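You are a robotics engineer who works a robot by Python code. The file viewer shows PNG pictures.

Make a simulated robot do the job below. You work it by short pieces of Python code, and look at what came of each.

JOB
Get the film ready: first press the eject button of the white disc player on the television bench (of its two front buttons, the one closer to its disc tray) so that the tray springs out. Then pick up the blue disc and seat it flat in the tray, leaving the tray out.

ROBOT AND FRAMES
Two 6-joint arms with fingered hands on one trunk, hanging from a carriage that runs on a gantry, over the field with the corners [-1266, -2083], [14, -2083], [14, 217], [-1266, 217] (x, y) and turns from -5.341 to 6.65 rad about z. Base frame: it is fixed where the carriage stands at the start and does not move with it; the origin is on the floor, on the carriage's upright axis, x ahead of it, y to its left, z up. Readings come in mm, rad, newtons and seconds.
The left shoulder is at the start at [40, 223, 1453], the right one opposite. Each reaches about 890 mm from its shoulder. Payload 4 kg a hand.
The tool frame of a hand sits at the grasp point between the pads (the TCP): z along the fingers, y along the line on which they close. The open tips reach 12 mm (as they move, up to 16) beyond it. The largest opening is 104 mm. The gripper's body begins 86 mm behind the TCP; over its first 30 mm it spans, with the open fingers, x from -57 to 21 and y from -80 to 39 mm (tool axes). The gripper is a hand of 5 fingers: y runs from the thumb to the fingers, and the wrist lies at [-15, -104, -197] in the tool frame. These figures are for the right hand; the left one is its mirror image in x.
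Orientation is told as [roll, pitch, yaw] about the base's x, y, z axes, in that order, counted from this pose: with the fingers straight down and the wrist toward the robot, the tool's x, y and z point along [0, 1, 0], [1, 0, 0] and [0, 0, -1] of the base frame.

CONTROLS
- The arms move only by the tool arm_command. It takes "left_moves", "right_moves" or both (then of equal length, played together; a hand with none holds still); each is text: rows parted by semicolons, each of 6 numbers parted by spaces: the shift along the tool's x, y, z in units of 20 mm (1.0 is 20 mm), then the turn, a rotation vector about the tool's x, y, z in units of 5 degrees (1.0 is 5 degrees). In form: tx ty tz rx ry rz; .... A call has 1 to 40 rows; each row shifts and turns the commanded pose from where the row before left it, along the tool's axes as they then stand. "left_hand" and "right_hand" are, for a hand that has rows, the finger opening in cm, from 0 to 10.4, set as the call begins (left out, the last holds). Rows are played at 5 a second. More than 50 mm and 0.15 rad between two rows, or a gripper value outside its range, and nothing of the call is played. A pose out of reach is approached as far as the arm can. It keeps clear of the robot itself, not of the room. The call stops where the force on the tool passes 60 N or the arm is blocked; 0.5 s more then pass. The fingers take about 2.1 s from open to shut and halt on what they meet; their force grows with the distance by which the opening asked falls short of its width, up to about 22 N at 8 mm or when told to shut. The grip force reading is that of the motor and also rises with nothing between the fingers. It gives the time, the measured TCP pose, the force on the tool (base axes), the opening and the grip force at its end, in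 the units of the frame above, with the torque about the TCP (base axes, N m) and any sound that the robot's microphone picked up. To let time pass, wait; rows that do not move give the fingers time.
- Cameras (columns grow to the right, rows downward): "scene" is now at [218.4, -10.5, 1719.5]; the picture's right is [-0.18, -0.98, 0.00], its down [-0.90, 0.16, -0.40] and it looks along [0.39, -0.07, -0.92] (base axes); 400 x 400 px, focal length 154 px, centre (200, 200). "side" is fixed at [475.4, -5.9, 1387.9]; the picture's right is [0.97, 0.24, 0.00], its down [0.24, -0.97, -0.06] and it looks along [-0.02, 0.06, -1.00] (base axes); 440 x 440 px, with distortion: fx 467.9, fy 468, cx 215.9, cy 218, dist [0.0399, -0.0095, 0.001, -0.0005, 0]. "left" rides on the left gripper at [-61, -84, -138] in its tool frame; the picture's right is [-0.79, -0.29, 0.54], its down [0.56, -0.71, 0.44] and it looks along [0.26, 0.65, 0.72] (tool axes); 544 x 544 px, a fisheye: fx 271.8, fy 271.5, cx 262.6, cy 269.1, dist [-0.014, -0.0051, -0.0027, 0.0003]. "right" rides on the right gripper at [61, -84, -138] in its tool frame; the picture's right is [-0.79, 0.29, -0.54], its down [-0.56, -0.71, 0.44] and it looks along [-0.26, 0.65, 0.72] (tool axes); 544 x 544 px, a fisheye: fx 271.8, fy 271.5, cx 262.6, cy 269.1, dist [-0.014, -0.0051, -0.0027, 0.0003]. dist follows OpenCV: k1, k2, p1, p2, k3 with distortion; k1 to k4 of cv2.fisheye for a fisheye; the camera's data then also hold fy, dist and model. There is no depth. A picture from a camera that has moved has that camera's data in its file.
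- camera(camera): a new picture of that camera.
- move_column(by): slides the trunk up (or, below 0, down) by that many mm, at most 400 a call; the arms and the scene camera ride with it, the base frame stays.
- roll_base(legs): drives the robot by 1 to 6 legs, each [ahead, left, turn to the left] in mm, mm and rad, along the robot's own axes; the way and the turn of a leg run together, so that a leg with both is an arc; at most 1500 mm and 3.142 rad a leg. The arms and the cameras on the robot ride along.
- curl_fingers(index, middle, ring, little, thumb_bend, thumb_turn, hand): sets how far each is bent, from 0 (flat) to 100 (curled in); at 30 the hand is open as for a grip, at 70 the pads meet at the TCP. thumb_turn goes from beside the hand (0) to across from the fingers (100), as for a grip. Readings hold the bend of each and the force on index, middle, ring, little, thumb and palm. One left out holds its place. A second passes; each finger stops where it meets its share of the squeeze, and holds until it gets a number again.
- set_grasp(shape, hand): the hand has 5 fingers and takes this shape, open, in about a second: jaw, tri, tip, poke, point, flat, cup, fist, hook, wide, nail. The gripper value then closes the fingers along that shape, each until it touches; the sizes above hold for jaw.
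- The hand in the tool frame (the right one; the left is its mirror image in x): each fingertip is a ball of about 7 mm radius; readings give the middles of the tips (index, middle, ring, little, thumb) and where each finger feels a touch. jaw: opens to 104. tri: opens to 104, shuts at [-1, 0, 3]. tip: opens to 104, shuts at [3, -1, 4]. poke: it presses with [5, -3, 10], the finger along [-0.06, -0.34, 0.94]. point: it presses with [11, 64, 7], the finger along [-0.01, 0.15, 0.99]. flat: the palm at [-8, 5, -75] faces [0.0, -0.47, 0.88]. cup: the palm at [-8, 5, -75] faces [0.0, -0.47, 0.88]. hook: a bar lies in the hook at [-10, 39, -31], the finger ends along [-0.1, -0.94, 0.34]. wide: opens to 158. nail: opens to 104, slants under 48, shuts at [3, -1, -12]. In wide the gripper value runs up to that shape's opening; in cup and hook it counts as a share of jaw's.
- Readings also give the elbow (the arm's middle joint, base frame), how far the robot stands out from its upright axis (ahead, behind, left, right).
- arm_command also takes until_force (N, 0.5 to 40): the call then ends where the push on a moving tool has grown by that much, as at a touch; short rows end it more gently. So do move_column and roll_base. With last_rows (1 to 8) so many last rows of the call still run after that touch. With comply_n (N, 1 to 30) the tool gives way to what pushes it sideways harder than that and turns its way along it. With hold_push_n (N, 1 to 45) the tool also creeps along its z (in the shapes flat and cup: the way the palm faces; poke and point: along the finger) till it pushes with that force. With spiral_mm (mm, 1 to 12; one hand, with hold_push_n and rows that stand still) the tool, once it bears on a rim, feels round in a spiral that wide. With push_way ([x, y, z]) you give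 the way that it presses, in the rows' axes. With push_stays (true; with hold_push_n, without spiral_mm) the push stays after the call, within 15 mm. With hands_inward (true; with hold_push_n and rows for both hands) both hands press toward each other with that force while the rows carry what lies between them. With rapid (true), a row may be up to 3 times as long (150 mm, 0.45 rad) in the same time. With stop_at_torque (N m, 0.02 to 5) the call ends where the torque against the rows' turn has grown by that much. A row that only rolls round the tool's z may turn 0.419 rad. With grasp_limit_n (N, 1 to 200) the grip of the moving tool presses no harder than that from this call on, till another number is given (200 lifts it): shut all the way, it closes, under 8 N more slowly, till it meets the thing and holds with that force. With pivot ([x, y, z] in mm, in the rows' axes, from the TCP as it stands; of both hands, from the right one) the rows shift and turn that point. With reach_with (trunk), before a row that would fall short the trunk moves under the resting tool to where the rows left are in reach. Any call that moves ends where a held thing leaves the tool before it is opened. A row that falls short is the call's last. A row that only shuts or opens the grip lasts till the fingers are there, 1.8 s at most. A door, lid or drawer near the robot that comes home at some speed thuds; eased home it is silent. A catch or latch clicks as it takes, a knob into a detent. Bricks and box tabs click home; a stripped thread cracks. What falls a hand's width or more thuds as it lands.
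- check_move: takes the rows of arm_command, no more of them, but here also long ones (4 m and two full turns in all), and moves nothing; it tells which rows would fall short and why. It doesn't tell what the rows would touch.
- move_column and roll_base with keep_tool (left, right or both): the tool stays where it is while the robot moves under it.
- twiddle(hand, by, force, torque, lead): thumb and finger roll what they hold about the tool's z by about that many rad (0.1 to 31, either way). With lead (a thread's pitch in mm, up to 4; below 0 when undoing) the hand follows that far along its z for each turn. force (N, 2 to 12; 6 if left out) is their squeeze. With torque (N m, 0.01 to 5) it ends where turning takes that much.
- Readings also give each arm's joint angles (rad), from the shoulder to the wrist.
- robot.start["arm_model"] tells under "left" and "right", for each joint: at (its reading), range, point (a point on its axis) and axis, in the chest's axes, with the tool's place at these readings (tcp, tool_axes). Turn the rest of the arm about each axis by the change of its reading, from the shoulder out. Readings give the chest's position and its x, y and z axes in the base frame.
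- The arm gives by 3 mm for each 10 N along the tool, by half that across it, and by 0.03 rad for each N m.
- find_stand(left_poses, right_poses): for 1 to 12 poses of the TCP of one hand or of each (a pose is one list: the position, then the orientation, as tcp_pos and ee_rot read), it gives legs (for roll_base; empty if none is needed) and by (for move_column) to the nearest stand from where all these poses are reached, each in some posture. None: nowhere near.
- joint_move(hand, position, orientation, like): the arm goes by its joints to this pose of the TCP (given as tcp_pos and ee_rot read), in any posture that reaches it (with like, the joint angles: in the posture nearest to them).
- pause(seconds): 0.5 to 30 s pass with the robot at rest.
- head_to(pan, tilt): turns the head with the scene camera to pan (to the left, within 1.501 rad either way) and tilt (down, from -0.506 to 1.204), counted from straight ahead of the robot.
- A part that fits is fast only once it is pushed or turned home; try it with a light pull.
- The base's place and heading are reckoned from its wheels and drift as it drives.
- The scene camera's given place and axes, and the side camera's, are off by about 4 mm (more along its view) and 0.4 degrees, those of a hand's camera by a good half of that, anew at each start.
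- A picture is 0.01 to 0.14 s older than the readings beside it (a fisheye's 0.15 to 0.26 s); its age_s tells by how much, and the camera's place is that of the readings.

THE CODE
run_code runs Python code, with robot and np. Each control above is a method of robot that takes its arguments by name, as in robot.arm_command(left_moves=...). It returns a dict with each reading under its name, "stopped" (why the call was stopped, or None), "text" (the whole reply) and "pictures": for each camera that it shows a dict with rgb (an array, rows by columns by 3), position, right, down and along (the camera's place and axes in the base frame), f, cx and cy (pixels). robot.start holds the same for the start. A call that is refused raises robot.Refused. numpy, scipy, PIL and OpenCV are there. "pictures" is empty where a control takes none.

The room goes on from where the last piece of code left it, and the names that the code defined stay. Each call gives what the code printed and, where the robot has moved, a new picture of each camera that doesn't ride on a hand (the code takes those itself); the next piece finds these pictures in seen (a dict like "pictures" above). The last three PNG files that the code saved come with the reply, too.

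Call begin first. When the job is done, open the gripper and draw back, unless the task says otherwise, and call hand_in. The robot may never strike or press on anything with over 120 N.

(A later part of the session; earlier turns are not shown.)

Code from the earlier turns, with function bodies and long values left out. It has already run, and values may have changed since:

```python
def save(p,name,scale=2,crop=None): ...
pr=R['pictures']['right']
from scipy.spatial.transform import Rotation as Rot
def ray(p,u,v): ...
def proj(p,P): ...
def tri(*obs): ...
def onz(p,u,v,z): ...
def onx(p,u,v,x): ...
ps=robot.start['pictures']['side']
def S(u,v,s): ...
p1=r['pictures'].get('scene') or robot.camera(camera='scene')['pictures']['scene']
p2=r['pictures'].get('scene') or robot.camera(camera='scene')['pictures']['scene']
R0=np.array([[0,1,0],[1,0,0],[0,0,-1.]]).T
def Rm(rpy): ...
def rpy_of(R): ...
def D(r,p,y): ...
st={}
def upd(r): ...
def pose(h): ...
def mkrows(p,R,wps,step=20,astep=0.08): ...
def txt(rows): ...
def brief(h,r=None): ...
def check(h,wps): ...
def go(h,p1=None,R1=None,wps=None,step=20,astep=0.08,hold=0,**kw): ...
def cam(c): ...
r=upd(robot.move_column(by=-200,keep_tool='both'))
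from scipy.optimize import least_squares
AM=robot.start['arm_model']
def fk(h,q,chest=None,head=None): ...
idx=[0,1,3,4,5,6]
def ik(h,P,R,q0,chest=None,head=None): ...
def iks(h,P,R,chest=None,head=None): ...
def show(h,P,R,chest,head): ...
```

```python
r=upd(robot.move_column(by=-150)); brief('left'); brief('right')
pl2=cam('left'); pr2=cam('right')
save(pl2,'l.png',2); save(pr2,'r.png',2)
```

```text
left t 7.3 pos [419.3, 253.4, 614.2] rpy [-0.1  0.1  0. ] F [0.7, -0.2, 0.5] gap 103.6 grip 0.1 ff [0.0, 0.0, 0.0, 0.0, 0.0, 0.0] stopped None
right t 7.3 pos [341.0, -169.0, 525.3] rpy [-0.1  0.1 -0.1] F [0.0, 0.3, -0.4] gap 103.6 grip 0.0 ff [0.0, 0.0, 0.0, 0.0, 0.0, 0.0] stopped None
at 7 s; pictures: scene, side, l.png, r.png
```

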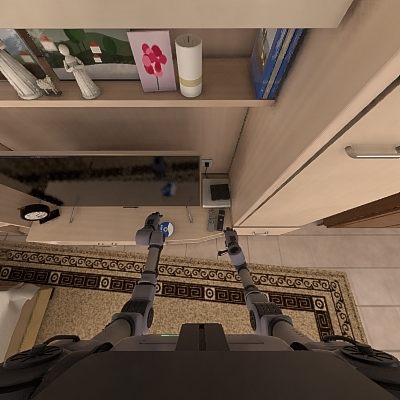

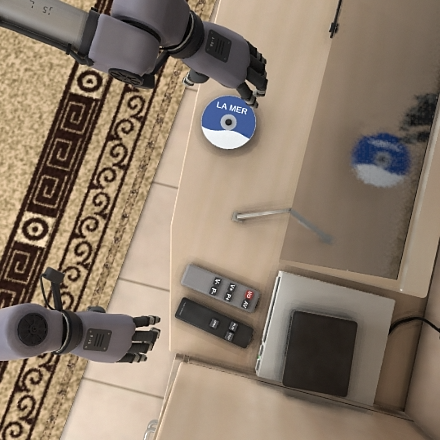

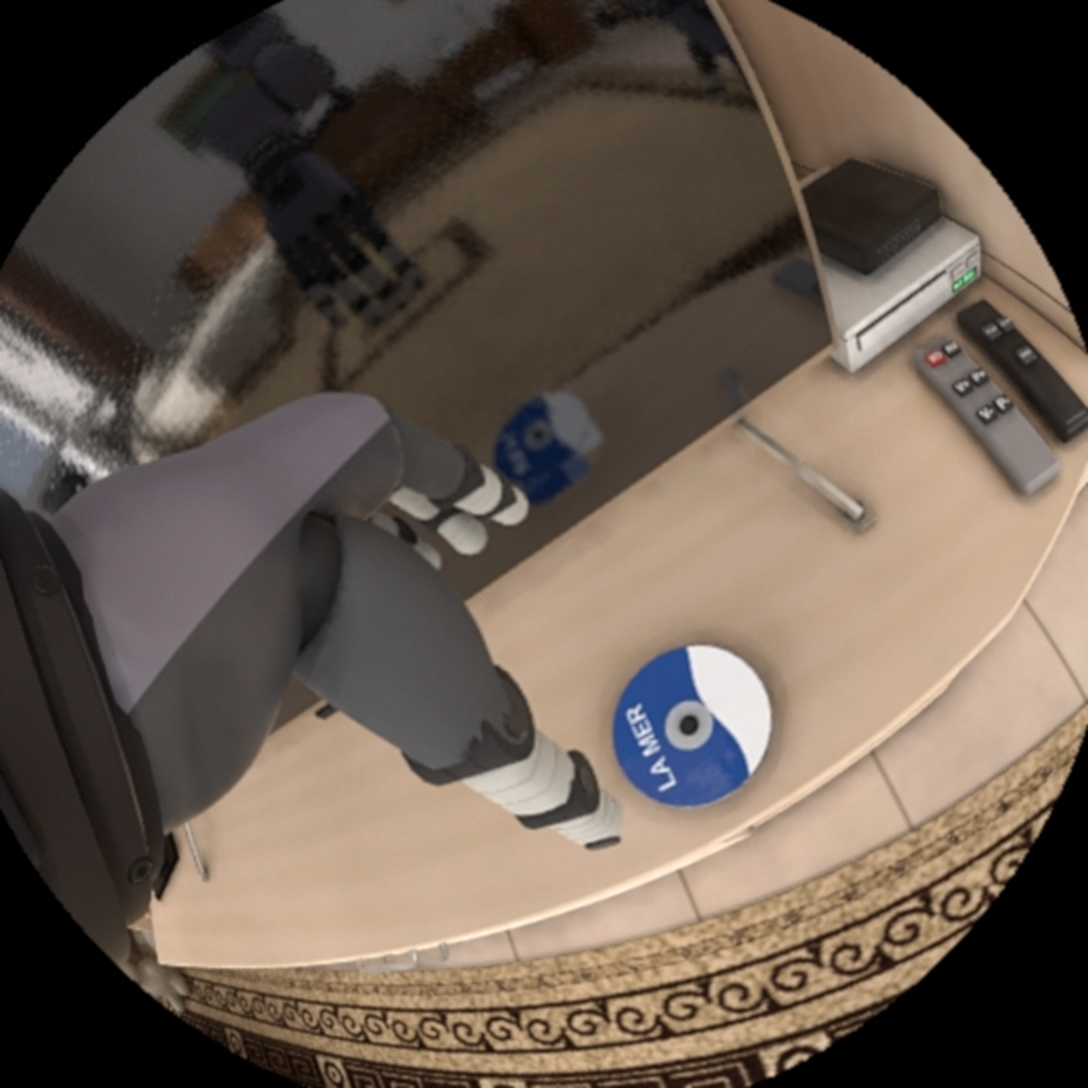

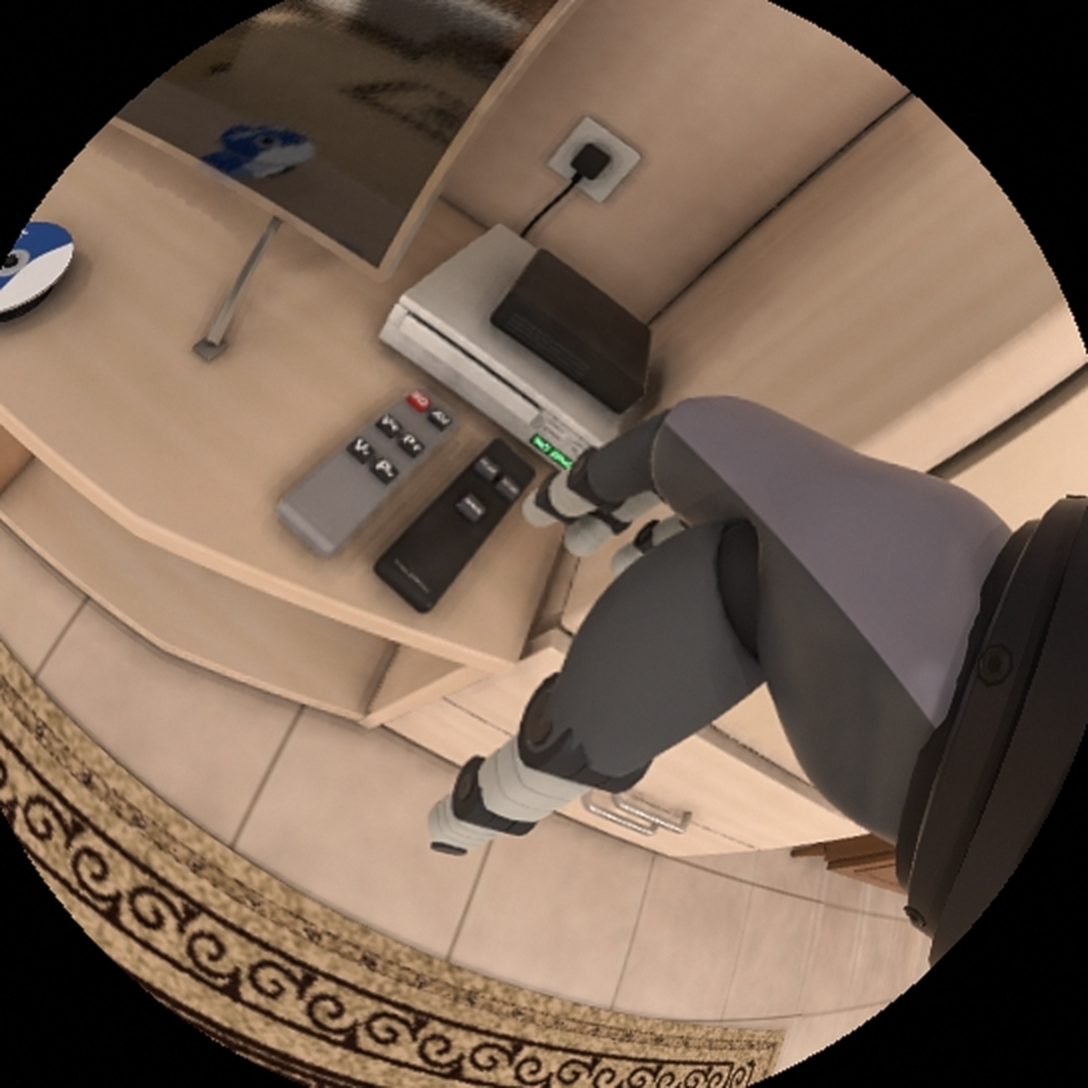

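```python
r=upd(robot.set_grasp(shape='poke',hand='right')); print(r['right_bend'],r['right_fingertips']); a=cam('right')
save(a,'r.png',2)
r=upd(robot.set_grasp(shape='point',hand='right')); print(r['right_bend'],r['right_fingertips']); b=cam('right')
save(b,'r2.png',2)
save(pr2,'r3.png',10,(230,185,310,255))
r=upd(robot.set_grasp(shape='wide',hand='left')); print(r['left_bend'],r['left_fingertips'],r['left_finger_gap'])
```

```text
[71.0, 92.0, 93.0, 92.0, 100.0, 95.0] [[6.4, 1.9, 4.2], [-9.8, -3.2, -45.7], [-26.1, -7.0, -50.9], [-41.6, -9.1, -56.0], [12.3, -0.5, -37.9]]
[26.0, 96.0, 98.0, 95.0, 100.0, 84.0] [[10.5, 63.1, 1.4], [-10.2, -7.7, -51.7], [-25.7, -9.8, -59.2], [-42.4, -11.3, -59.8], [20.7, 34.3, -27.6]]
[12.0, 15.0, 13.0, 0.0, 0.0, 96.0] [[-15.3, 84.7, -17.0], [9.7, 84.5, -13.7], [34.0, 81.6, -15.9], [58.4, 73.1, -35.0], [-0.7, -84.0, -13.7]] 155.9
at 11 s; pictures: scene, side, r.png, r2.png, r3.png
```

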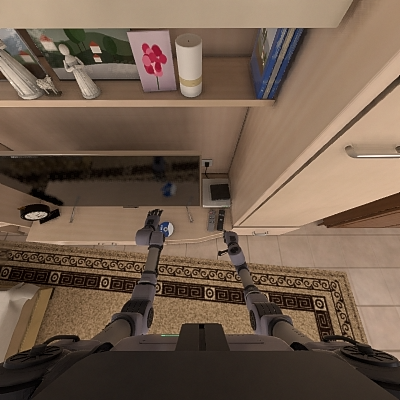

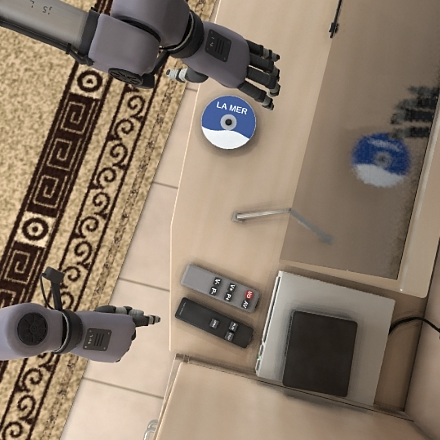

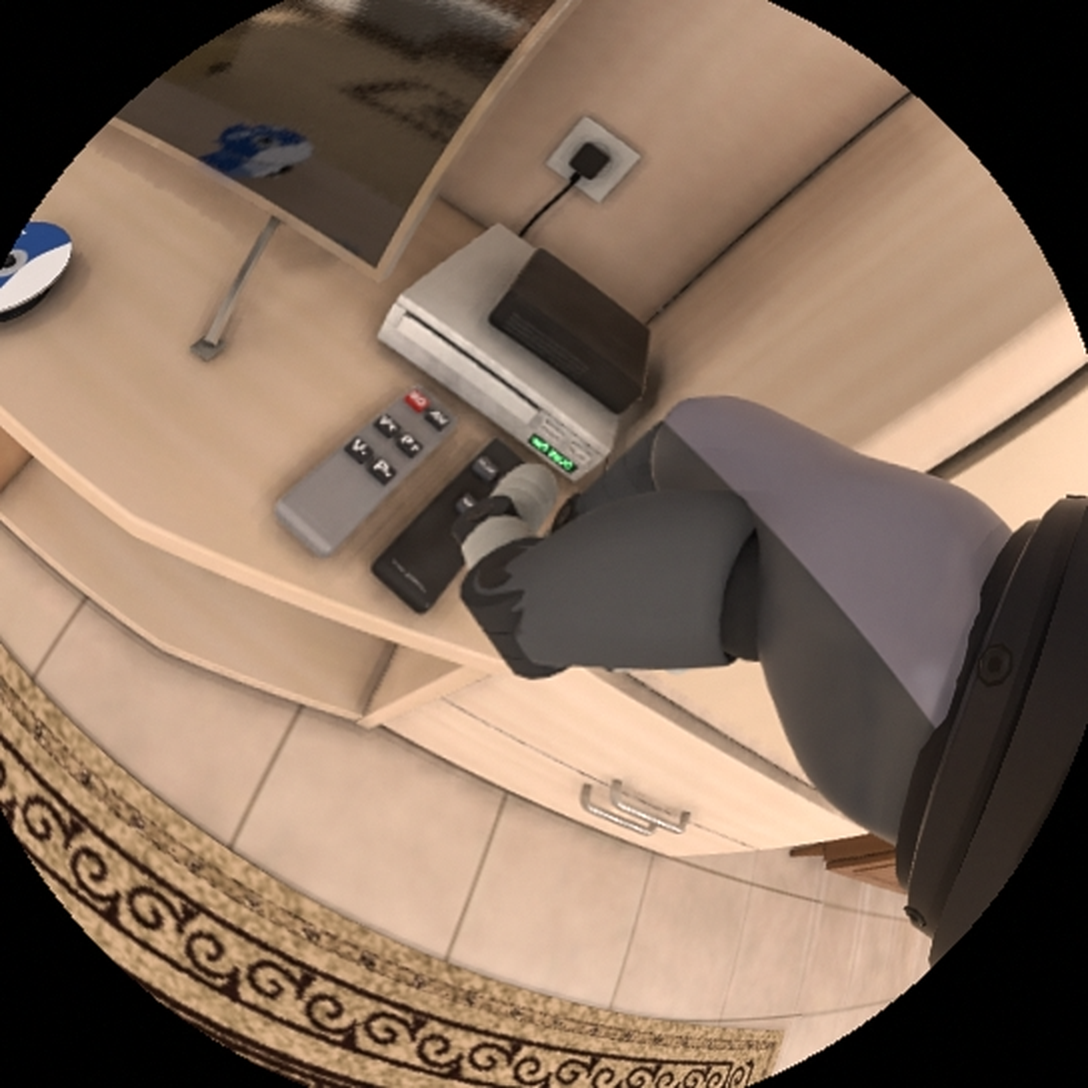

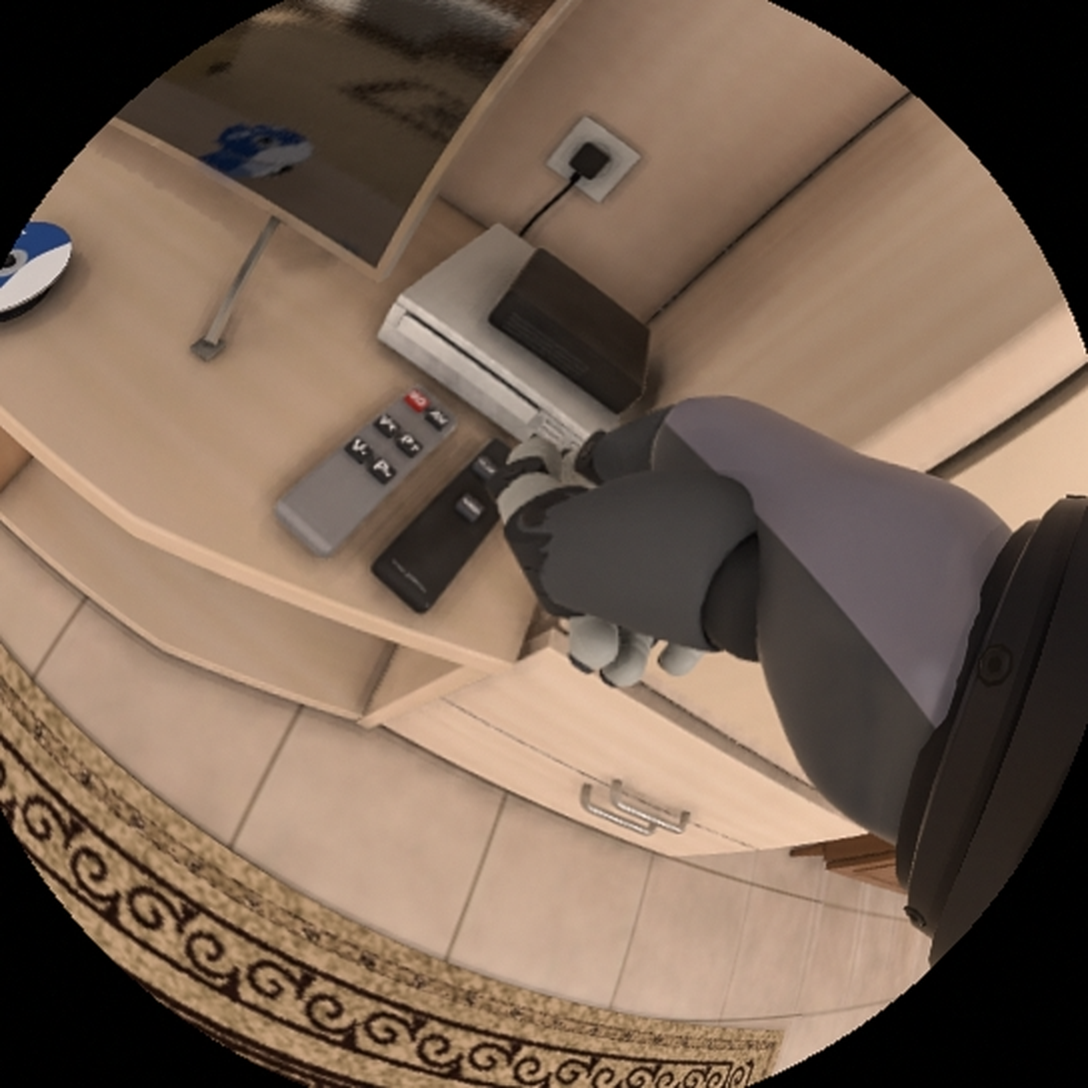

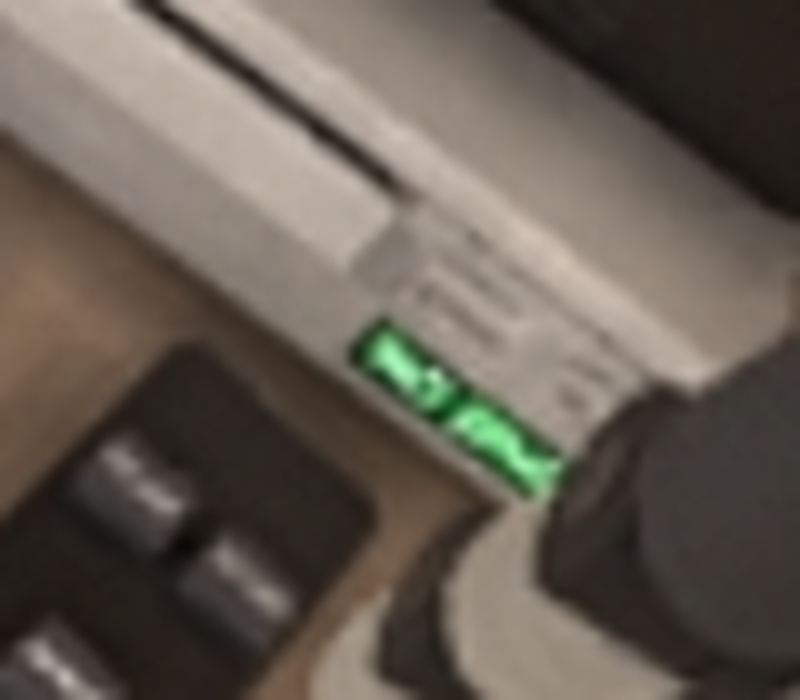

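```python
for chest,head in (([0,0,950],0),([0,100,950],0),([0,100,1000],0),([0,200,950],0),([0,100,950],-0.2),([0,0,950],-0.2)):
    print(chest,head)
    for (ro,pi,ya) in((0,-15,-15),(-10,-20,-15),(-15,-25,-10),(0,-25,-25)):
        Rp=D(ro,pi,ya); print(' press',(ro,pi,ya),show('right',np.array([605,-190,395])-Rp@np.array([10.5,63,1.4]),Rp,chest,head))
q0=np.array(st['right_joint angles'])
for qt in ([-0.1,0.0,0,1.7,0,-0.9,0],[0.0,0.0,0,1.8,0,-0.8,0]):
    print(qt)
    for s in np.linspace(0,1,6):
        p,R,pts,_=fk('right',q0+(np.array(qt)-q0)*s); print(p.round(0),np.degrees(rpy_of(R)).round(0),pts[5].round(0))
```

```text
[0, 0, 950] 0
 press (0, -15, -15) [[0.06, -0.25, 1.24, -0.84, -0.5, 0.74], [0.05, -0.01, 1.48, 2.79, 0.67, -2.71]]
 press (-10, -20, -15) [[0.07, -0.25, 1.09, -1.38, -0.51, 1.18], [0.04, -0.12, 1.47, 2.38, 0.65, -2.56]]
 press (-15, -25, -10) [[0.06, -0.2, 1.03, -1.69, -0.46, 1.44], [0.02, -0.14, 1.44, 2.2, 0.54, -2.49]]
 press (0, -25, -25) [[0.07, -0.22, 1.01, -1.66, -0.5, 1.68], [0.04, -0.16, 1.43, 2.19, 0.58, -2.2]]
[0, 100, 950] 0
 press (0, -15, -15) [[0.06, -0.04, 1.31, -0.48, -0.52, 0.56]]
 press (-10, -20, -15) [[0.06, -0.07, 1.17, -1.06, -0.46, 1.0], [0.04, 0.13, 1.47, 2.66, 0.63, -2.59]]
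 press (-15, -25, -10) [[0.04, -0.02, 1.09, -1.45, -0.37, 1.35], [0.02, 0.11, 1.45, 2.49, 0.52, -2.53]]
 press (0, -25, -25) [[0.05, -0.04, 1.08, -1.4, -0.41, 1.56], [0.03, 0.09, 1.44, 2.47, 0.56, -2.26]]
[0, 100, 1000] 0
 press (0, -15, -15) [[0.1, -0.02, 1.04, -0.73, -0.33, 0.85]]
 press (-10, -20, -15) [[0.12, -0.02, 0.9, -1.45, -0.37, 1.48], [0.09, 0.1, 1.26, 2.5, 0.5, -2.44]]
 press (-15, -25, -10) [[0.12, 0.04, 0.83, -1.89, -0.36, 1.87], [0.08, 0.07, 1.24, 2.24, 0.41, -2.29]]
 press (0, -25, -25) [[0.13, 0.01, 0.81, -1.82, -0.39, 2.06], [0.09, 0.06, 1.23, 2.24, 0.45, -2.03]]
[0, 200, 950] 0
 press (0, -15, -15) [[0.07, 0.17, 1.29, -0.18, -0.5, 0.45]]
 press (-10, -20, -15) [[0.07, 0.12, 1.15, -0.79, -0.4, 0.89]]
 press (-15, -25, -10) [[0.06, 0.18, 1.04, -1.32, -0.27, 1.39], [0.04, 0.34, 1.35, 2.7, 0.43, -2.52]]
 press (0, -25, -25) [[0.06, 0.15, 1.04, -1.23, -0.32, 1.55], [0.05, 0.31, 1.35, 2.7, 0.48, -2.26]]
[0, 100, 950] -0.2
 press (0, -15, -15) [[0.19, -0.21, 1.14, -0.49, -0.46, 0.34]]
 press (-10, -20, -15) [[0.18, -0.21, 0.97, -1.24, -0.35, 0.99], [0.16, -0.06, 1.3, 2.65, 0.5, -2.82]]
 press (-15, -25, -10) [[0.17, -0.14, 0.91, -1.74, -0.27, 1.46], [0.15, -0.06, 1.27, 2.51, 0.38, -2.76]]
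 press (0, -25, -25) [[0.18, -0.16, 0.89, -1.68, -0.31, 1.66], [0.15, -0.08, 1.27, 2.46, 0.42, -2.46]]
[0, 0, 950] -0.2
 press (0, -15, -15) [[0.16, -0.38, 1.05, -0.94, -0.4, 0.67], [0.14, -0.18, 1.31, 2.79, 0.55, -2.93]]
 press (-10, -20, -15) [[0.16, -0.36, 0.9, -1.62, -0.42, 1.26], [0.13, -0.28, 1.3, 2.32, 0.52, -2.7]]
 press (-15, -25, -10) [[0.15, -0.3, 0.86, -1.97, -0.38, 1.57], [0.11, -0.29, 1.27, 2.13, 0.4, -2.59]]
 press (0, -25, -25) [[0.17, -0.32, 0.83, -1.93, -0.42, 1.8], [0.12, -0.31, 1.26, 2.09, 0.44, -2.29]]
[-0.1, 0.0, 0, 1.7, 0, -0.9, 0]
[ 343. -171.  526.] [-0.  0. -0.] [ 238. -186.  724.]
[ 421. -240.  596.] [ -7. -11.  -7.] [ 283. -214.  770.]
[ 454. -299.  654.] [-11. -15. -13.] [ 312. -241.  817.]
[ 459. -329.  689.] [-11. -12. -17.] [ 330. -264.  860.]
[ 459. -319.  713.] [ -7.  -6. -13.] [ 340. -280.  898.]
[ 462. -272.  742.] [ 0. -3. -0.] [ 346. -287.  934.]
[0.0, 0.0, 0, 1.8, 0, -0.8, 0]
[ 343. -171.  526.] [-0.  0. -0.] [ 238. -186.  724.]
[ 443. -235.  612.] [ -6. -13.  -6.] [ 297. -214.  780.]
[ 494. -292.  690.] [ -9. -20. -12.] [ 336. -241.  840.]
[ 517. -321.  748.] [ -8. -21. -15.] [ 360. -265.  896.]
[ 532. -314.  795.] [ -4. -19. -12.] [ 372. -281.  948.]
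[ 546. -272.  848.] [  0. -20.  -0.] [ 379. -287.  997.]
at 11 s; pictures: none, as the robot has not moved
```

```python
r=upd(robot.roll_base(legs=[[-120,150,0]])); print(r['robot x, y, heading'],r['chest position'],r['stopped']); brief('left'); brief('right')
qt=[-0.1,0.0,0,1.7,0,-0.9,0]
p,R,_,_=fk('right',qt); print(p)
r=upd(robot.joint_move(hand='right',position=p.round(1).tolist(),orientation=[0,0,0],like=qt)); brief('right'); print(r['right_joint angles'])
pL,_=pose('left')
r=go('left',pL+[20,0,150],D(0,0,0)); print(r['left_joint angles'],r['chest position'])
```

```text
[-117.3, 149.9, -0.003] [-118.8, 151.5, 1299.5] None
left t 13.3 pos [300.2, 405.9, 613.0] rpy [-0.1  0.1  0. ] F [0.0, -0.7, 0.1] gap 157.3 grip 0.0 ff [0.0, 0.0, 0.1, 0.0, 0.0, 0.0] stopped None
right t 13.3 pos [221.9, -18.8, 525.7] rpy [-0.1  0.1 -0.1] F [-0.5, 0.2, -0.2] gap 0.0 grip 0.1 ff [0.0, 0.0, 0.0, 0.0, 0.1, 0.1] stopped None
[ 341.51141089 -118.77704526  741.26657011]
right t 16.3 pos [341.2, -117.8, 742.2] rpy [-0.1  0.1 -0.2] F [0.9, 0.5, 1.2] gap 0.0 grip 0.0 ff [0.0, 0.0, 0.0, 0.0, 0.1, 0.0] stopped None
[-0.073, -0.005, 0.0, 1.691, -0.009, -0.972, 0.002]
left t 18.3 pos [319.9, 404.7, 763.1] rpy [-0.1  0.1  0. ] F [-0.4, -0.3, 0.4] gap 157.3 grip 0.0 ff [0.1, 0.0, 0.0, 0.0, 0.0, 0.1] stopped None
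[-0.133, -0.058, 0.0, 1.819, -0.049, -1.04, -0.016] [-118.7, 151.6, 1299.5]
at 18 s; pictures: scene, side
```

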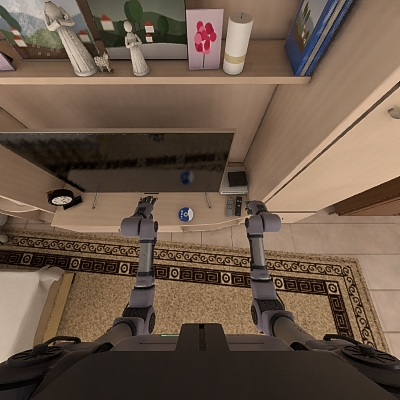

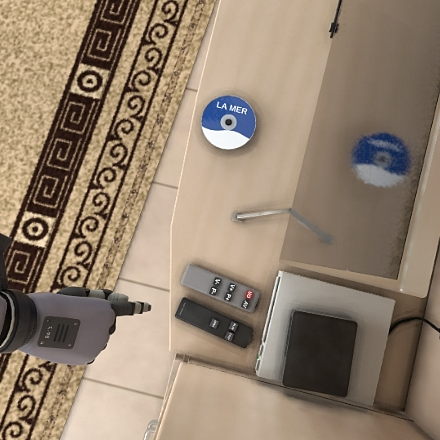

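```python
r=upd(robot.move_column(by=-220)); brief('left'); brief('right')
r=upd(robot.move_column(by=-110,keep_tool='both')); brief('left'); brief('right'); print(r['chest position'],r['left_joint angles'],r['right_joint angles'])
r=upd(robot.curl_fingers(hand='right',thumb_bend=30,thumb_turn=0)); print(r['right_bend'],r['right_fingertips'])
pl3=cam('left'); pr3=cam('right'); save(pl3,'l.png'); save(pr3,'r.png')
```

```text
left t 21.5 pos [320.7, 404.5, 544.1] rpy [-0.1  0.1  0. ] F [-0.9, 0.0, 1.0] gap 157.3 grip 0.1 ff [0.0, 0.1, 0.0, 0.0, 0.1, 0.1] stopped None
right t 21.5 pos [340.8, -118.4, 521.1] rpy [ 0.   0.1 -0.2] F [-0.7, 0.6, -0.6] gap 0.0 grip 0.1 ff [0.0, 0.0, 0.1, 0.0, 0.0, 0.0] stopped None
left t 23.6 pos [320.8, 404.4, 544.1] rpy [-0.1 -0.1  0. ] F [-0.3, 0.4, -0.9] gap 157.3 grip 0.0 ff [0.0, 0.0, 0.0, 0.0, 0.0, 0.1] stopped None
right t 23.6 pos [340.7, -118.6, 521.6] rpy [ 0.   0.1 -0.2] F [0.6, -0.6, 0.2] gap 0.0 grip 0.1 ff [0.0, 0.0, 0.1, 0.0, 0.0, 0.0] stopped None
[-118.0, 150.9, 972.3] [-0.065, -0.08, 0.0, 2.114, -0.063, -1.401, -0.042] [-0.033, -0.005, 0.0, 2.002, -0.007, -1.323, 0.002]
[29.0, 100.0, 100.0, 100.0, 34.0, 59.0] [[10.9, 59.5, 2.4], [-10.4, -7.2, -57.1], [-25.6, -9.9, -61.5], [-42.4, -10.1, -67.0], [58.9, -46.4, -8.8]]
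at 25 s; pictures: scene, side, l.png, r.png
```

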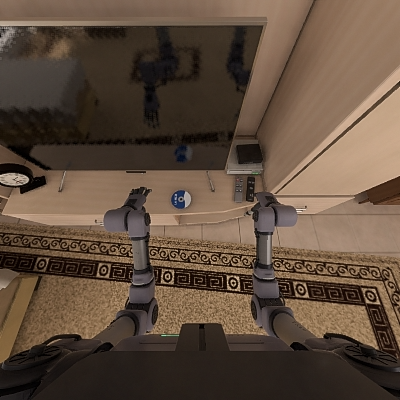

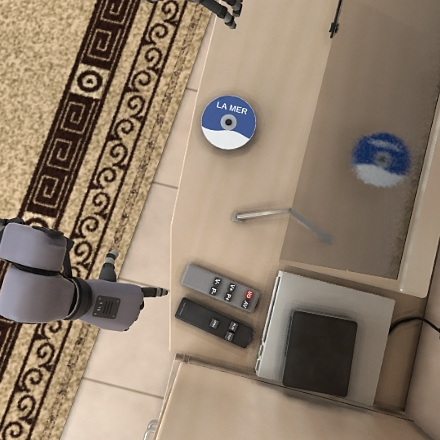

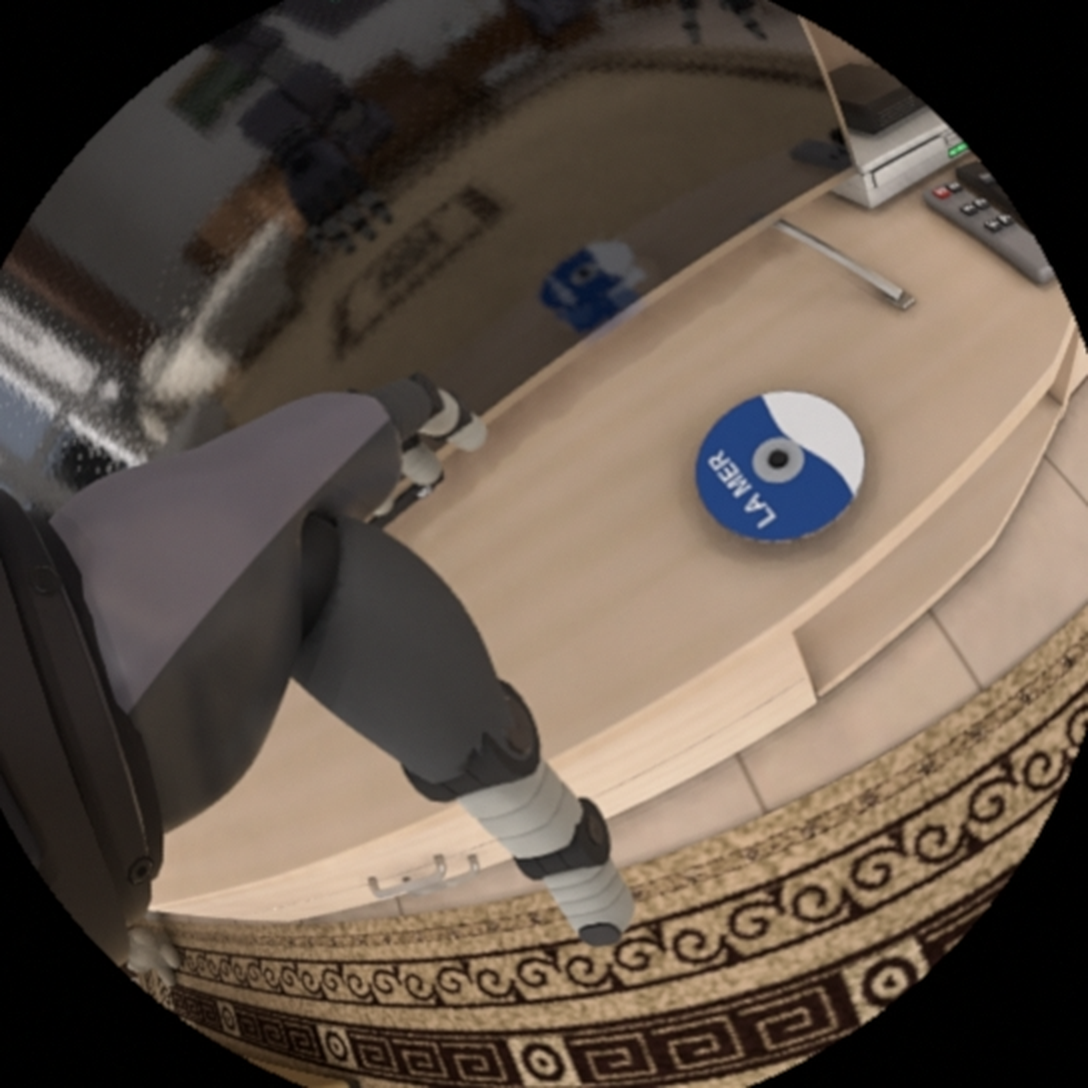

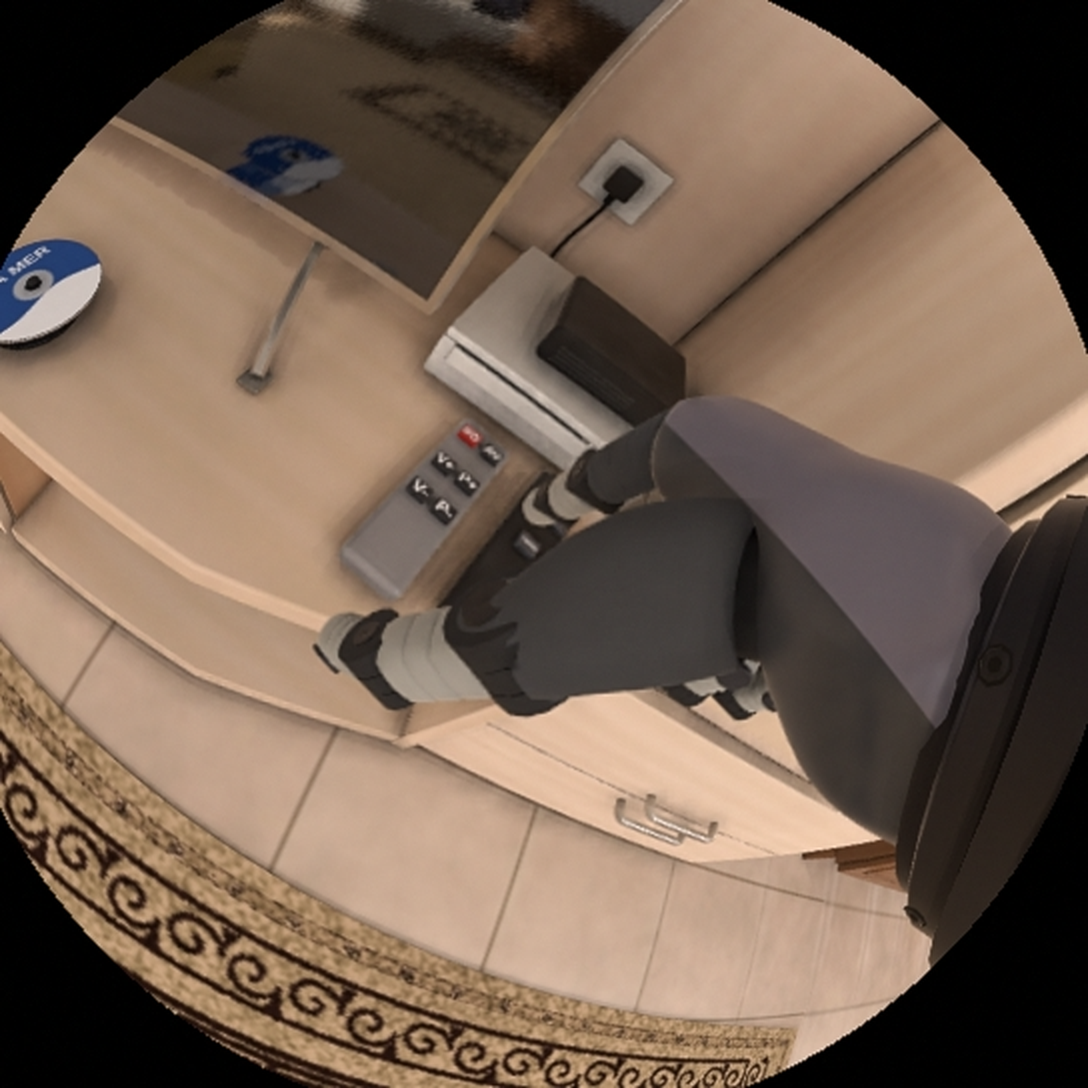

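```python
r=upd(robot.curl_fingers(hand='right',index=26,thumb_bend=30,thumb_turn=0)); r=upd(robot.pause(seconds=1)); print(r['right_bend'],r['right_fingertips'])
r=upd(robot.roll_base(legs=[[115,-20,0]])); print(r['robot x, y, heading'],r['chest position'],r['stopped']); brief('left'); brief('right')
Rp=D(-8,-18,-20)
tipT=np.array(st['right_fingertips'][0])
def tcp_for(tip,R,t): return np.array(tip,float)-R@np.array(t)
print(check('right',[(tcp_for([545,-175,470],Rp,tipT),Rp),(tcp_for([610,-190,395],Rp,tipT),Rp)]))
for tp in([545,-175,470],[610,-190,395]):
    q,e=ik('right',tcp_for(tp,Rp,tipT),Rp,st['right_joint angles']); print(q.round(2),e,fk('right',q)[2].round(0)[3:].tolist())
```

```text
[27.0, 100.0, 100.0, 100.0, 34.0, 0.0] [[11.0, 62.7, 0.6], [-10.4, -7.2, -57.1], [-25.6, -9.9, -61.5], [-42.4, -10.1, -67.0], [108.7, -28.1, -79.9]]
[-4.2, 129.8, 0.002] [-4.0, 131.5, 972.5] None
left t 29.0 pos [435.0, 384.4, 543.4] rpy [-0.1  0.1  0. ] F [0.1, 0.6, -0.6] gap 157.3 grip 0.0 ff [0.0, 0.1, 0.0, 0.0, 0.0, 0.0] stopped None
right t 29.0 pos [455.9, -138.9, 520.6] rpy [ 0.   0.2 -0.2] F [0.6, 0.3, -0.4] gap 141.0 grip 0.0 ff [0.0, 0.1, 0.1, 0.0, 0.0, 0.0] stopped None
every row is in reach
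right fingertips at the last pose, as now bent (base frame): [[611.0, -190.0, 396.0], [527.0, -173.0, 431.0], [517.0, -186.0, 437.0], [508.0, -199.0, 444.0], [547.0, -53.0, 431.0]]
[-0.11 -0.12  0.    1.58 -0.78 -0.68  0.67] 5.123465098028341e-13 [[30.0, -51.0, 629.0], [126.0, -48.0, 590.0], [338.0, -98.0, 608.0], [378.0, -119.0, 577.0]]
[ 0.13 -0.02  0.    1.03 -1.06 -0.47  1.13] 7.505980080023877e-13 [[110.0, -85.0, 635.0], [189.0, -84.0, 568.0], [403.0, -113.0, 533.0], [443.0, -134.0, 502.0]]
at 29 s; pictures: scene, side
```

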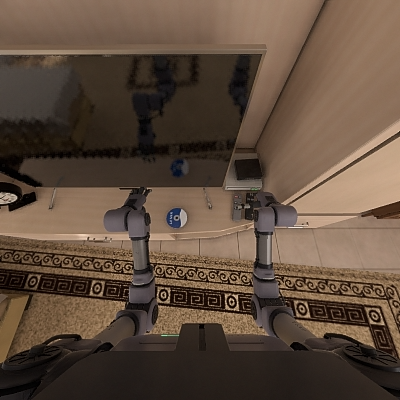

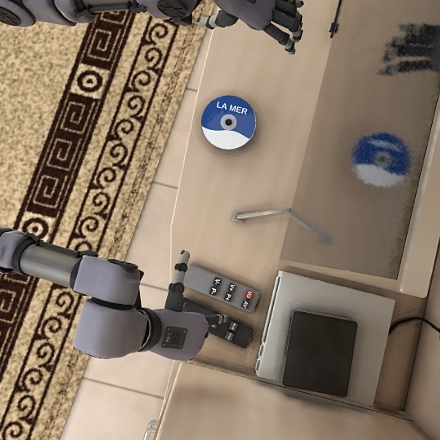

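```python
r=go('right',tcp_for([545,-180,455],Rp,tipT),Rp,step=15); print(r['right_joint angles'])
robot.pause(seconds=0.5)
pr4=cam('right'); save(pr4,'r.png')
c=proj(pr4,[615,-200,392])[0]; print(c)
save(pr4,'r2.png',9,(int(c[0])-55,int(c[1])-55,int(c[0])+55,int(c[1])+55))
```

```text
right t 30.8 pos [485.9, -170.4, 438.2] rpy [ -7.9 -17.9 -19.8] F [0.9, -0.4, -0.1] gap 141.0 grip 0.2 ff [0.0, 0.1, 0.0, 0.1, 0.1, 0.1] stopped None
[-0.103, -0.096, 0.0, 1.531, -0.792, -0.641, 0.721]
[228.86967394 247.44286984]
at 31 s; pictures: scene, side, r.png, r2.png
```

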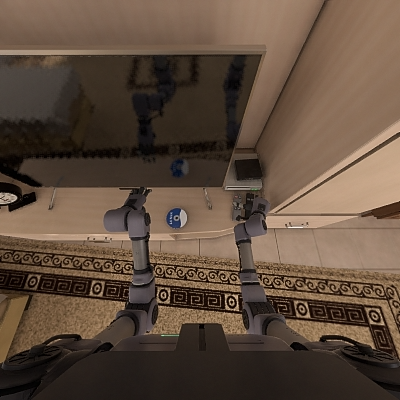

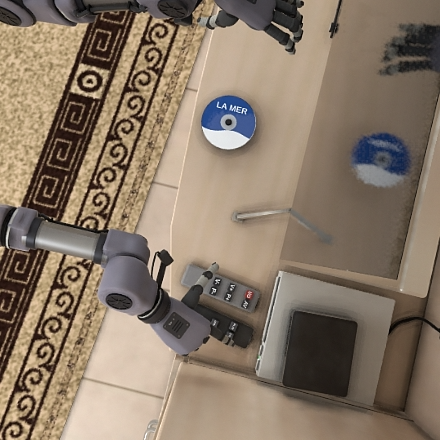

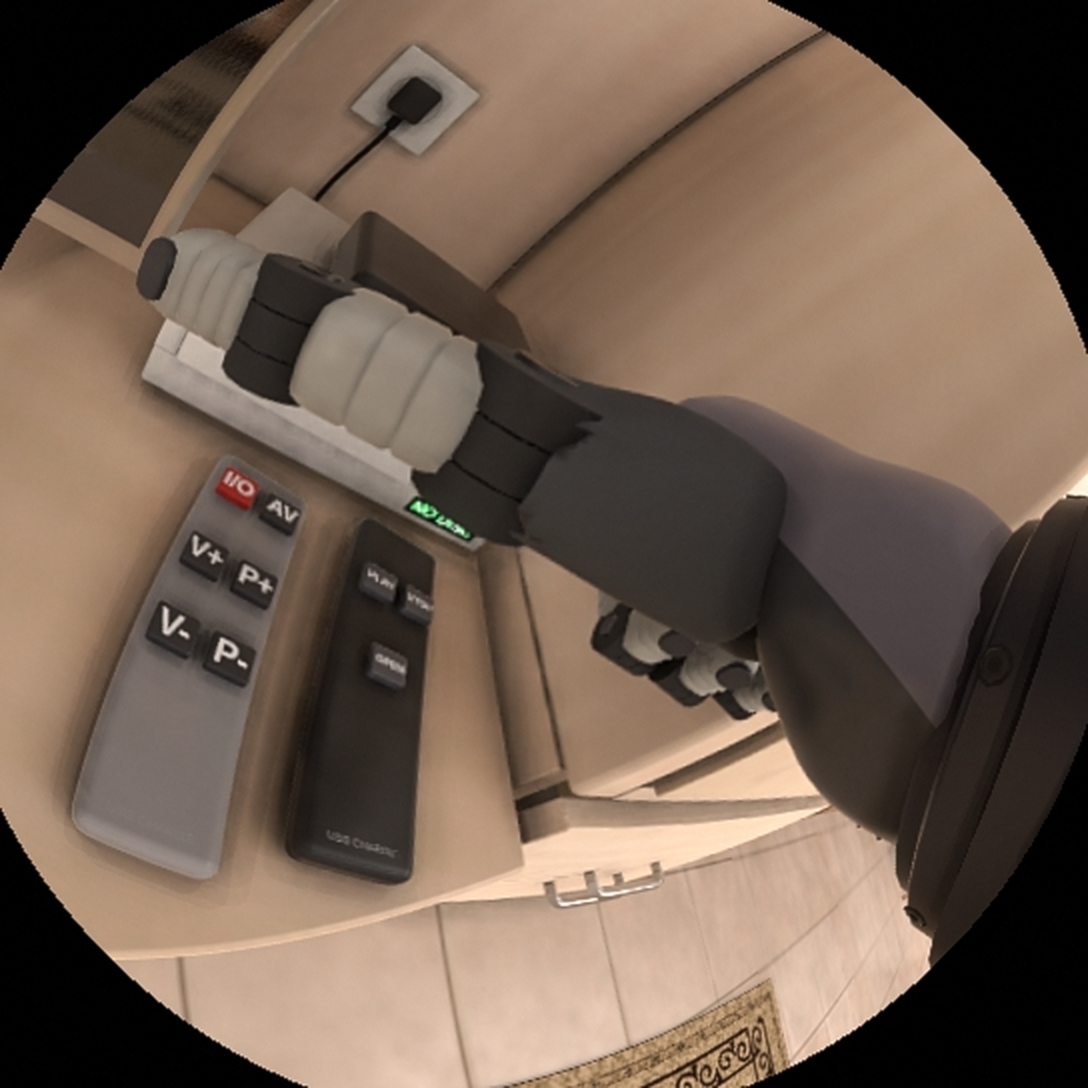

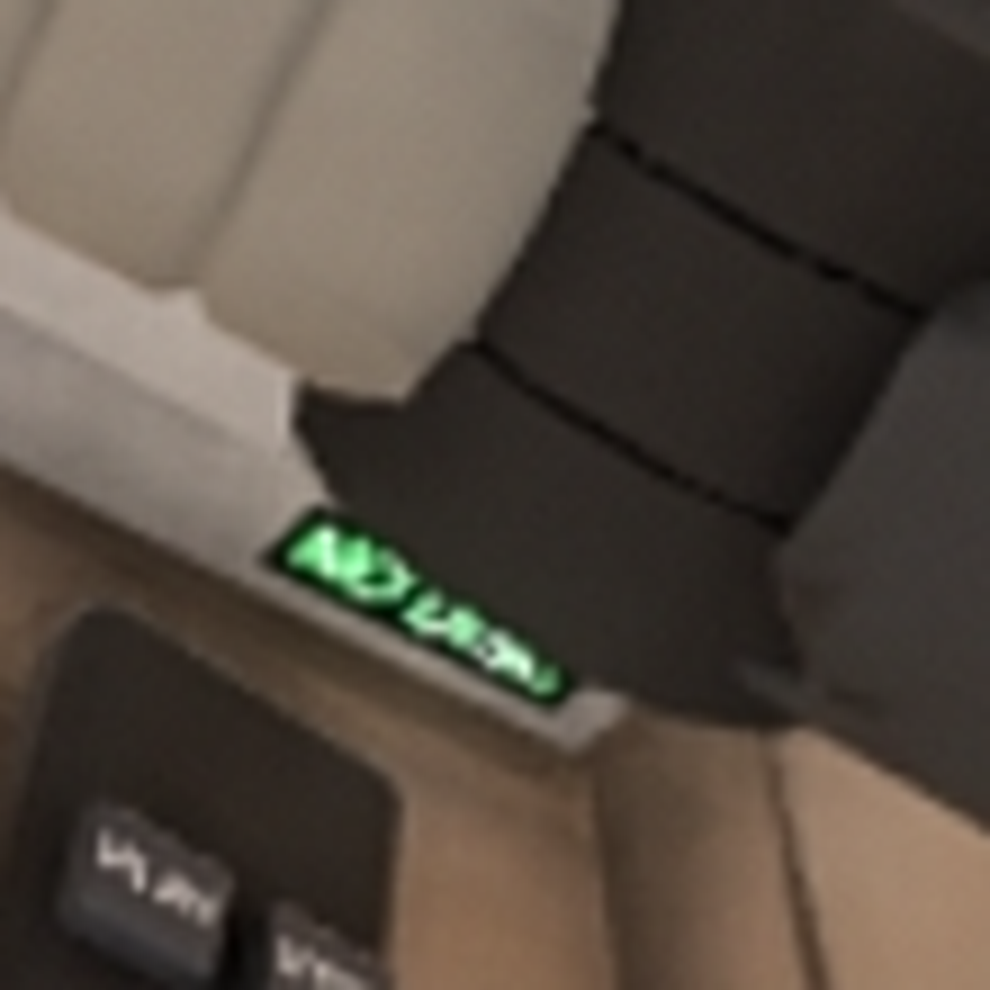

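```python
r=upd(robot.curl_fingers(hand='right',thumb_bend=30,thumb_turn=60)); r=upd(robot.pause(seconds=1)); print(r['right_bend'],r['right_fingertips'])
pr4=cam('right'); save(pr4,'r.png')
c=proj(pr4,[615,-200,392])[0]; print(c)
save(pr4,'r2.png',12,(185,205,265,285))
```

```text
[26.0, 100.0, 100.0, 100.0, 30.0, 58.0] [[11.0, 62.7, 0.6], [-10.4, -7.2, -57.1], [-25.6, -9.9, -61.5], [-42.4, -10.1, -67.0], [59.4, -58.9, -13.5]]
[228.91146414 247.506381  ]
at 33 s; pictures: scene, side, r.png, r2.png
```

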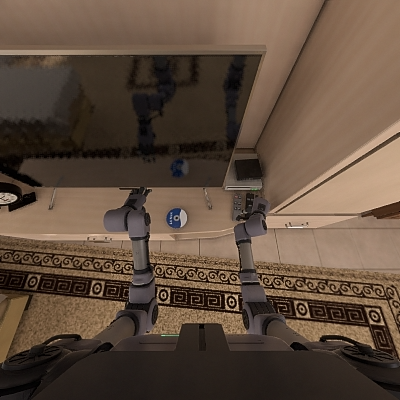

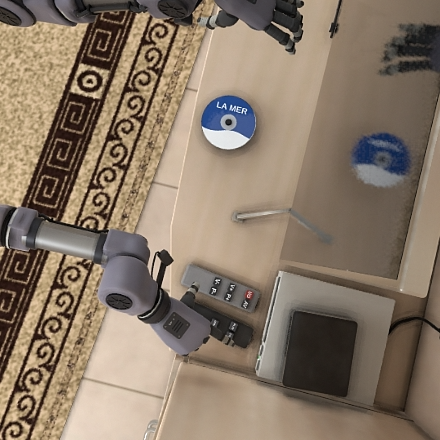

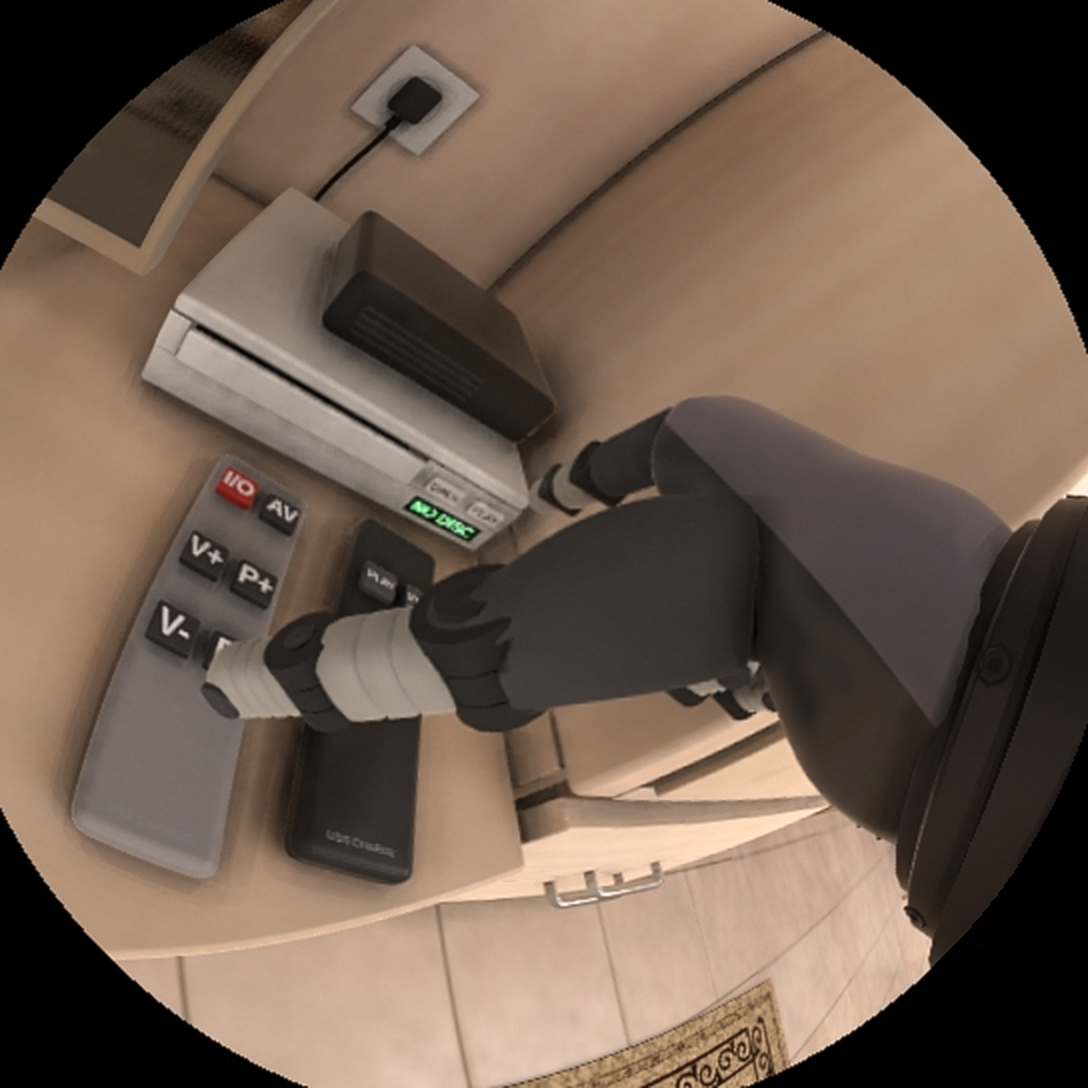

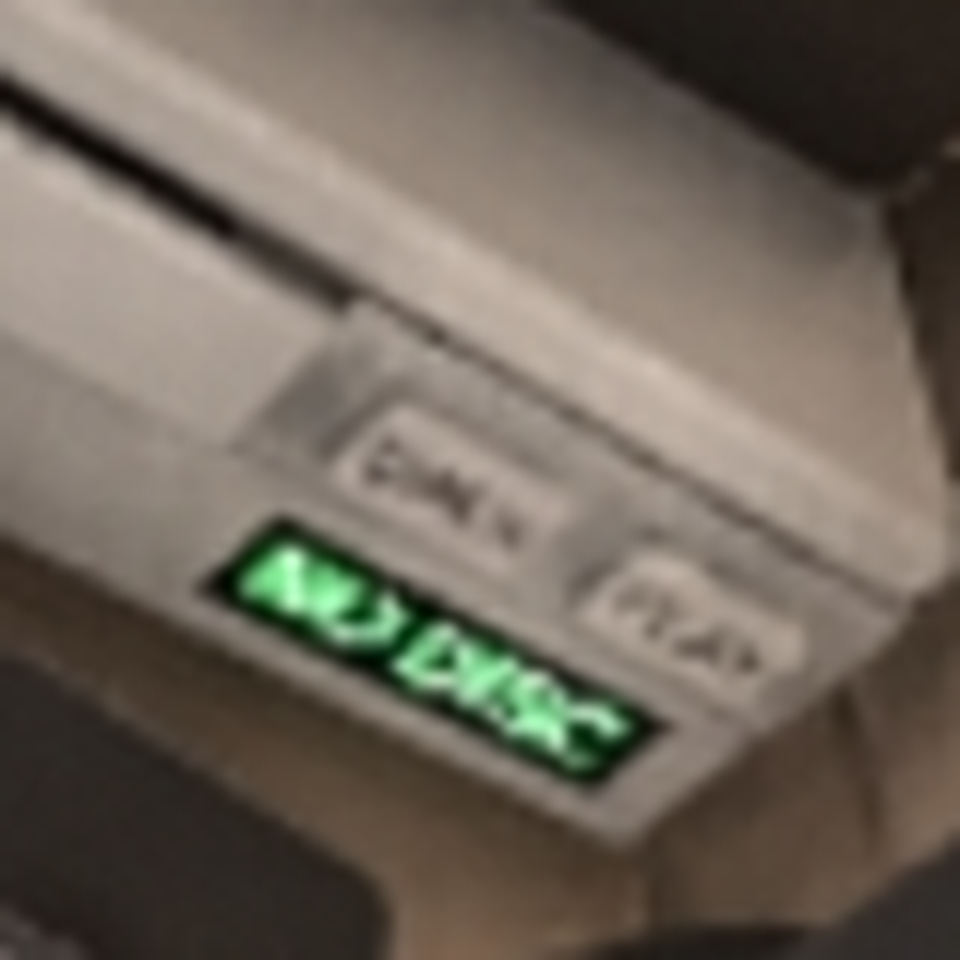

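```python
def crop_at(p,P,name,half=40,s=12):
    c=proj(p,P)[0]; x0,y0=int(c[0])-half,int(c[1])-half
    save(p,name,s,(x0,y0,x0+2*half,y0+2*half)); print(name,'origin',x0,y0,'scale',s); return x0,y0
def C(o,u,v,s): return o[0]+(u+0.5)/s-0.5,o[1]+(v+0.5)/s-0.5
print(onx(pr4,*C((185,205),445,488,12),614))
Rv=D(-8,-10,-10)
r=go('right',tcp_for([570,-165,520],Rv,tipT),Rv,step=15); robot.pause(seconds=0.5); pr5=cam('right')
o5=crop_at(pr5,[615,-200,392],'a.png')
Rv=D(-8,-18,-30)
r=go('right',tcp_for([560,-120,460],Rv,tipT),Rv,step=15); robot.pause(seconds=0.5); pr6=cam('right')
o6=crop_at(pr6,[615,-200,392],'b.png'); save(pr6,'r.png')
```

```text
[ 614.  -190.7  390.6]
right t 35.2 pos [506.1, -163.5, 511.6] rpy [ -8.2 -10.4 -10.5] F [-0.5, 0.2, -0.1] gap 116.3 grip 0.0 ff [0.0, 0.0, 0.0, 0.0, 0.0, 0.0] stopped None
a.png origin 175 253 scale 12
right t 36.9 pos [505.4, -136.7, 481.5] rpy [ -8.3 -13.3 -18.4] F [-0.2, -0.3, 0.1] gap 116.3 grip 0.0 ff [0.0, 0.0, 0.0, 0.0, 0.1, 0.0] stopped None
   >> right hand out of reach, approached as far as the arm can: row 4 (row 4: the arm would meet the robot's body; short by 14.0 mm and 0.052 rad)
b.png origin 194 246 scale 12
at 37 s; pictures: scene, side, a.png, b.png, r.png
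```

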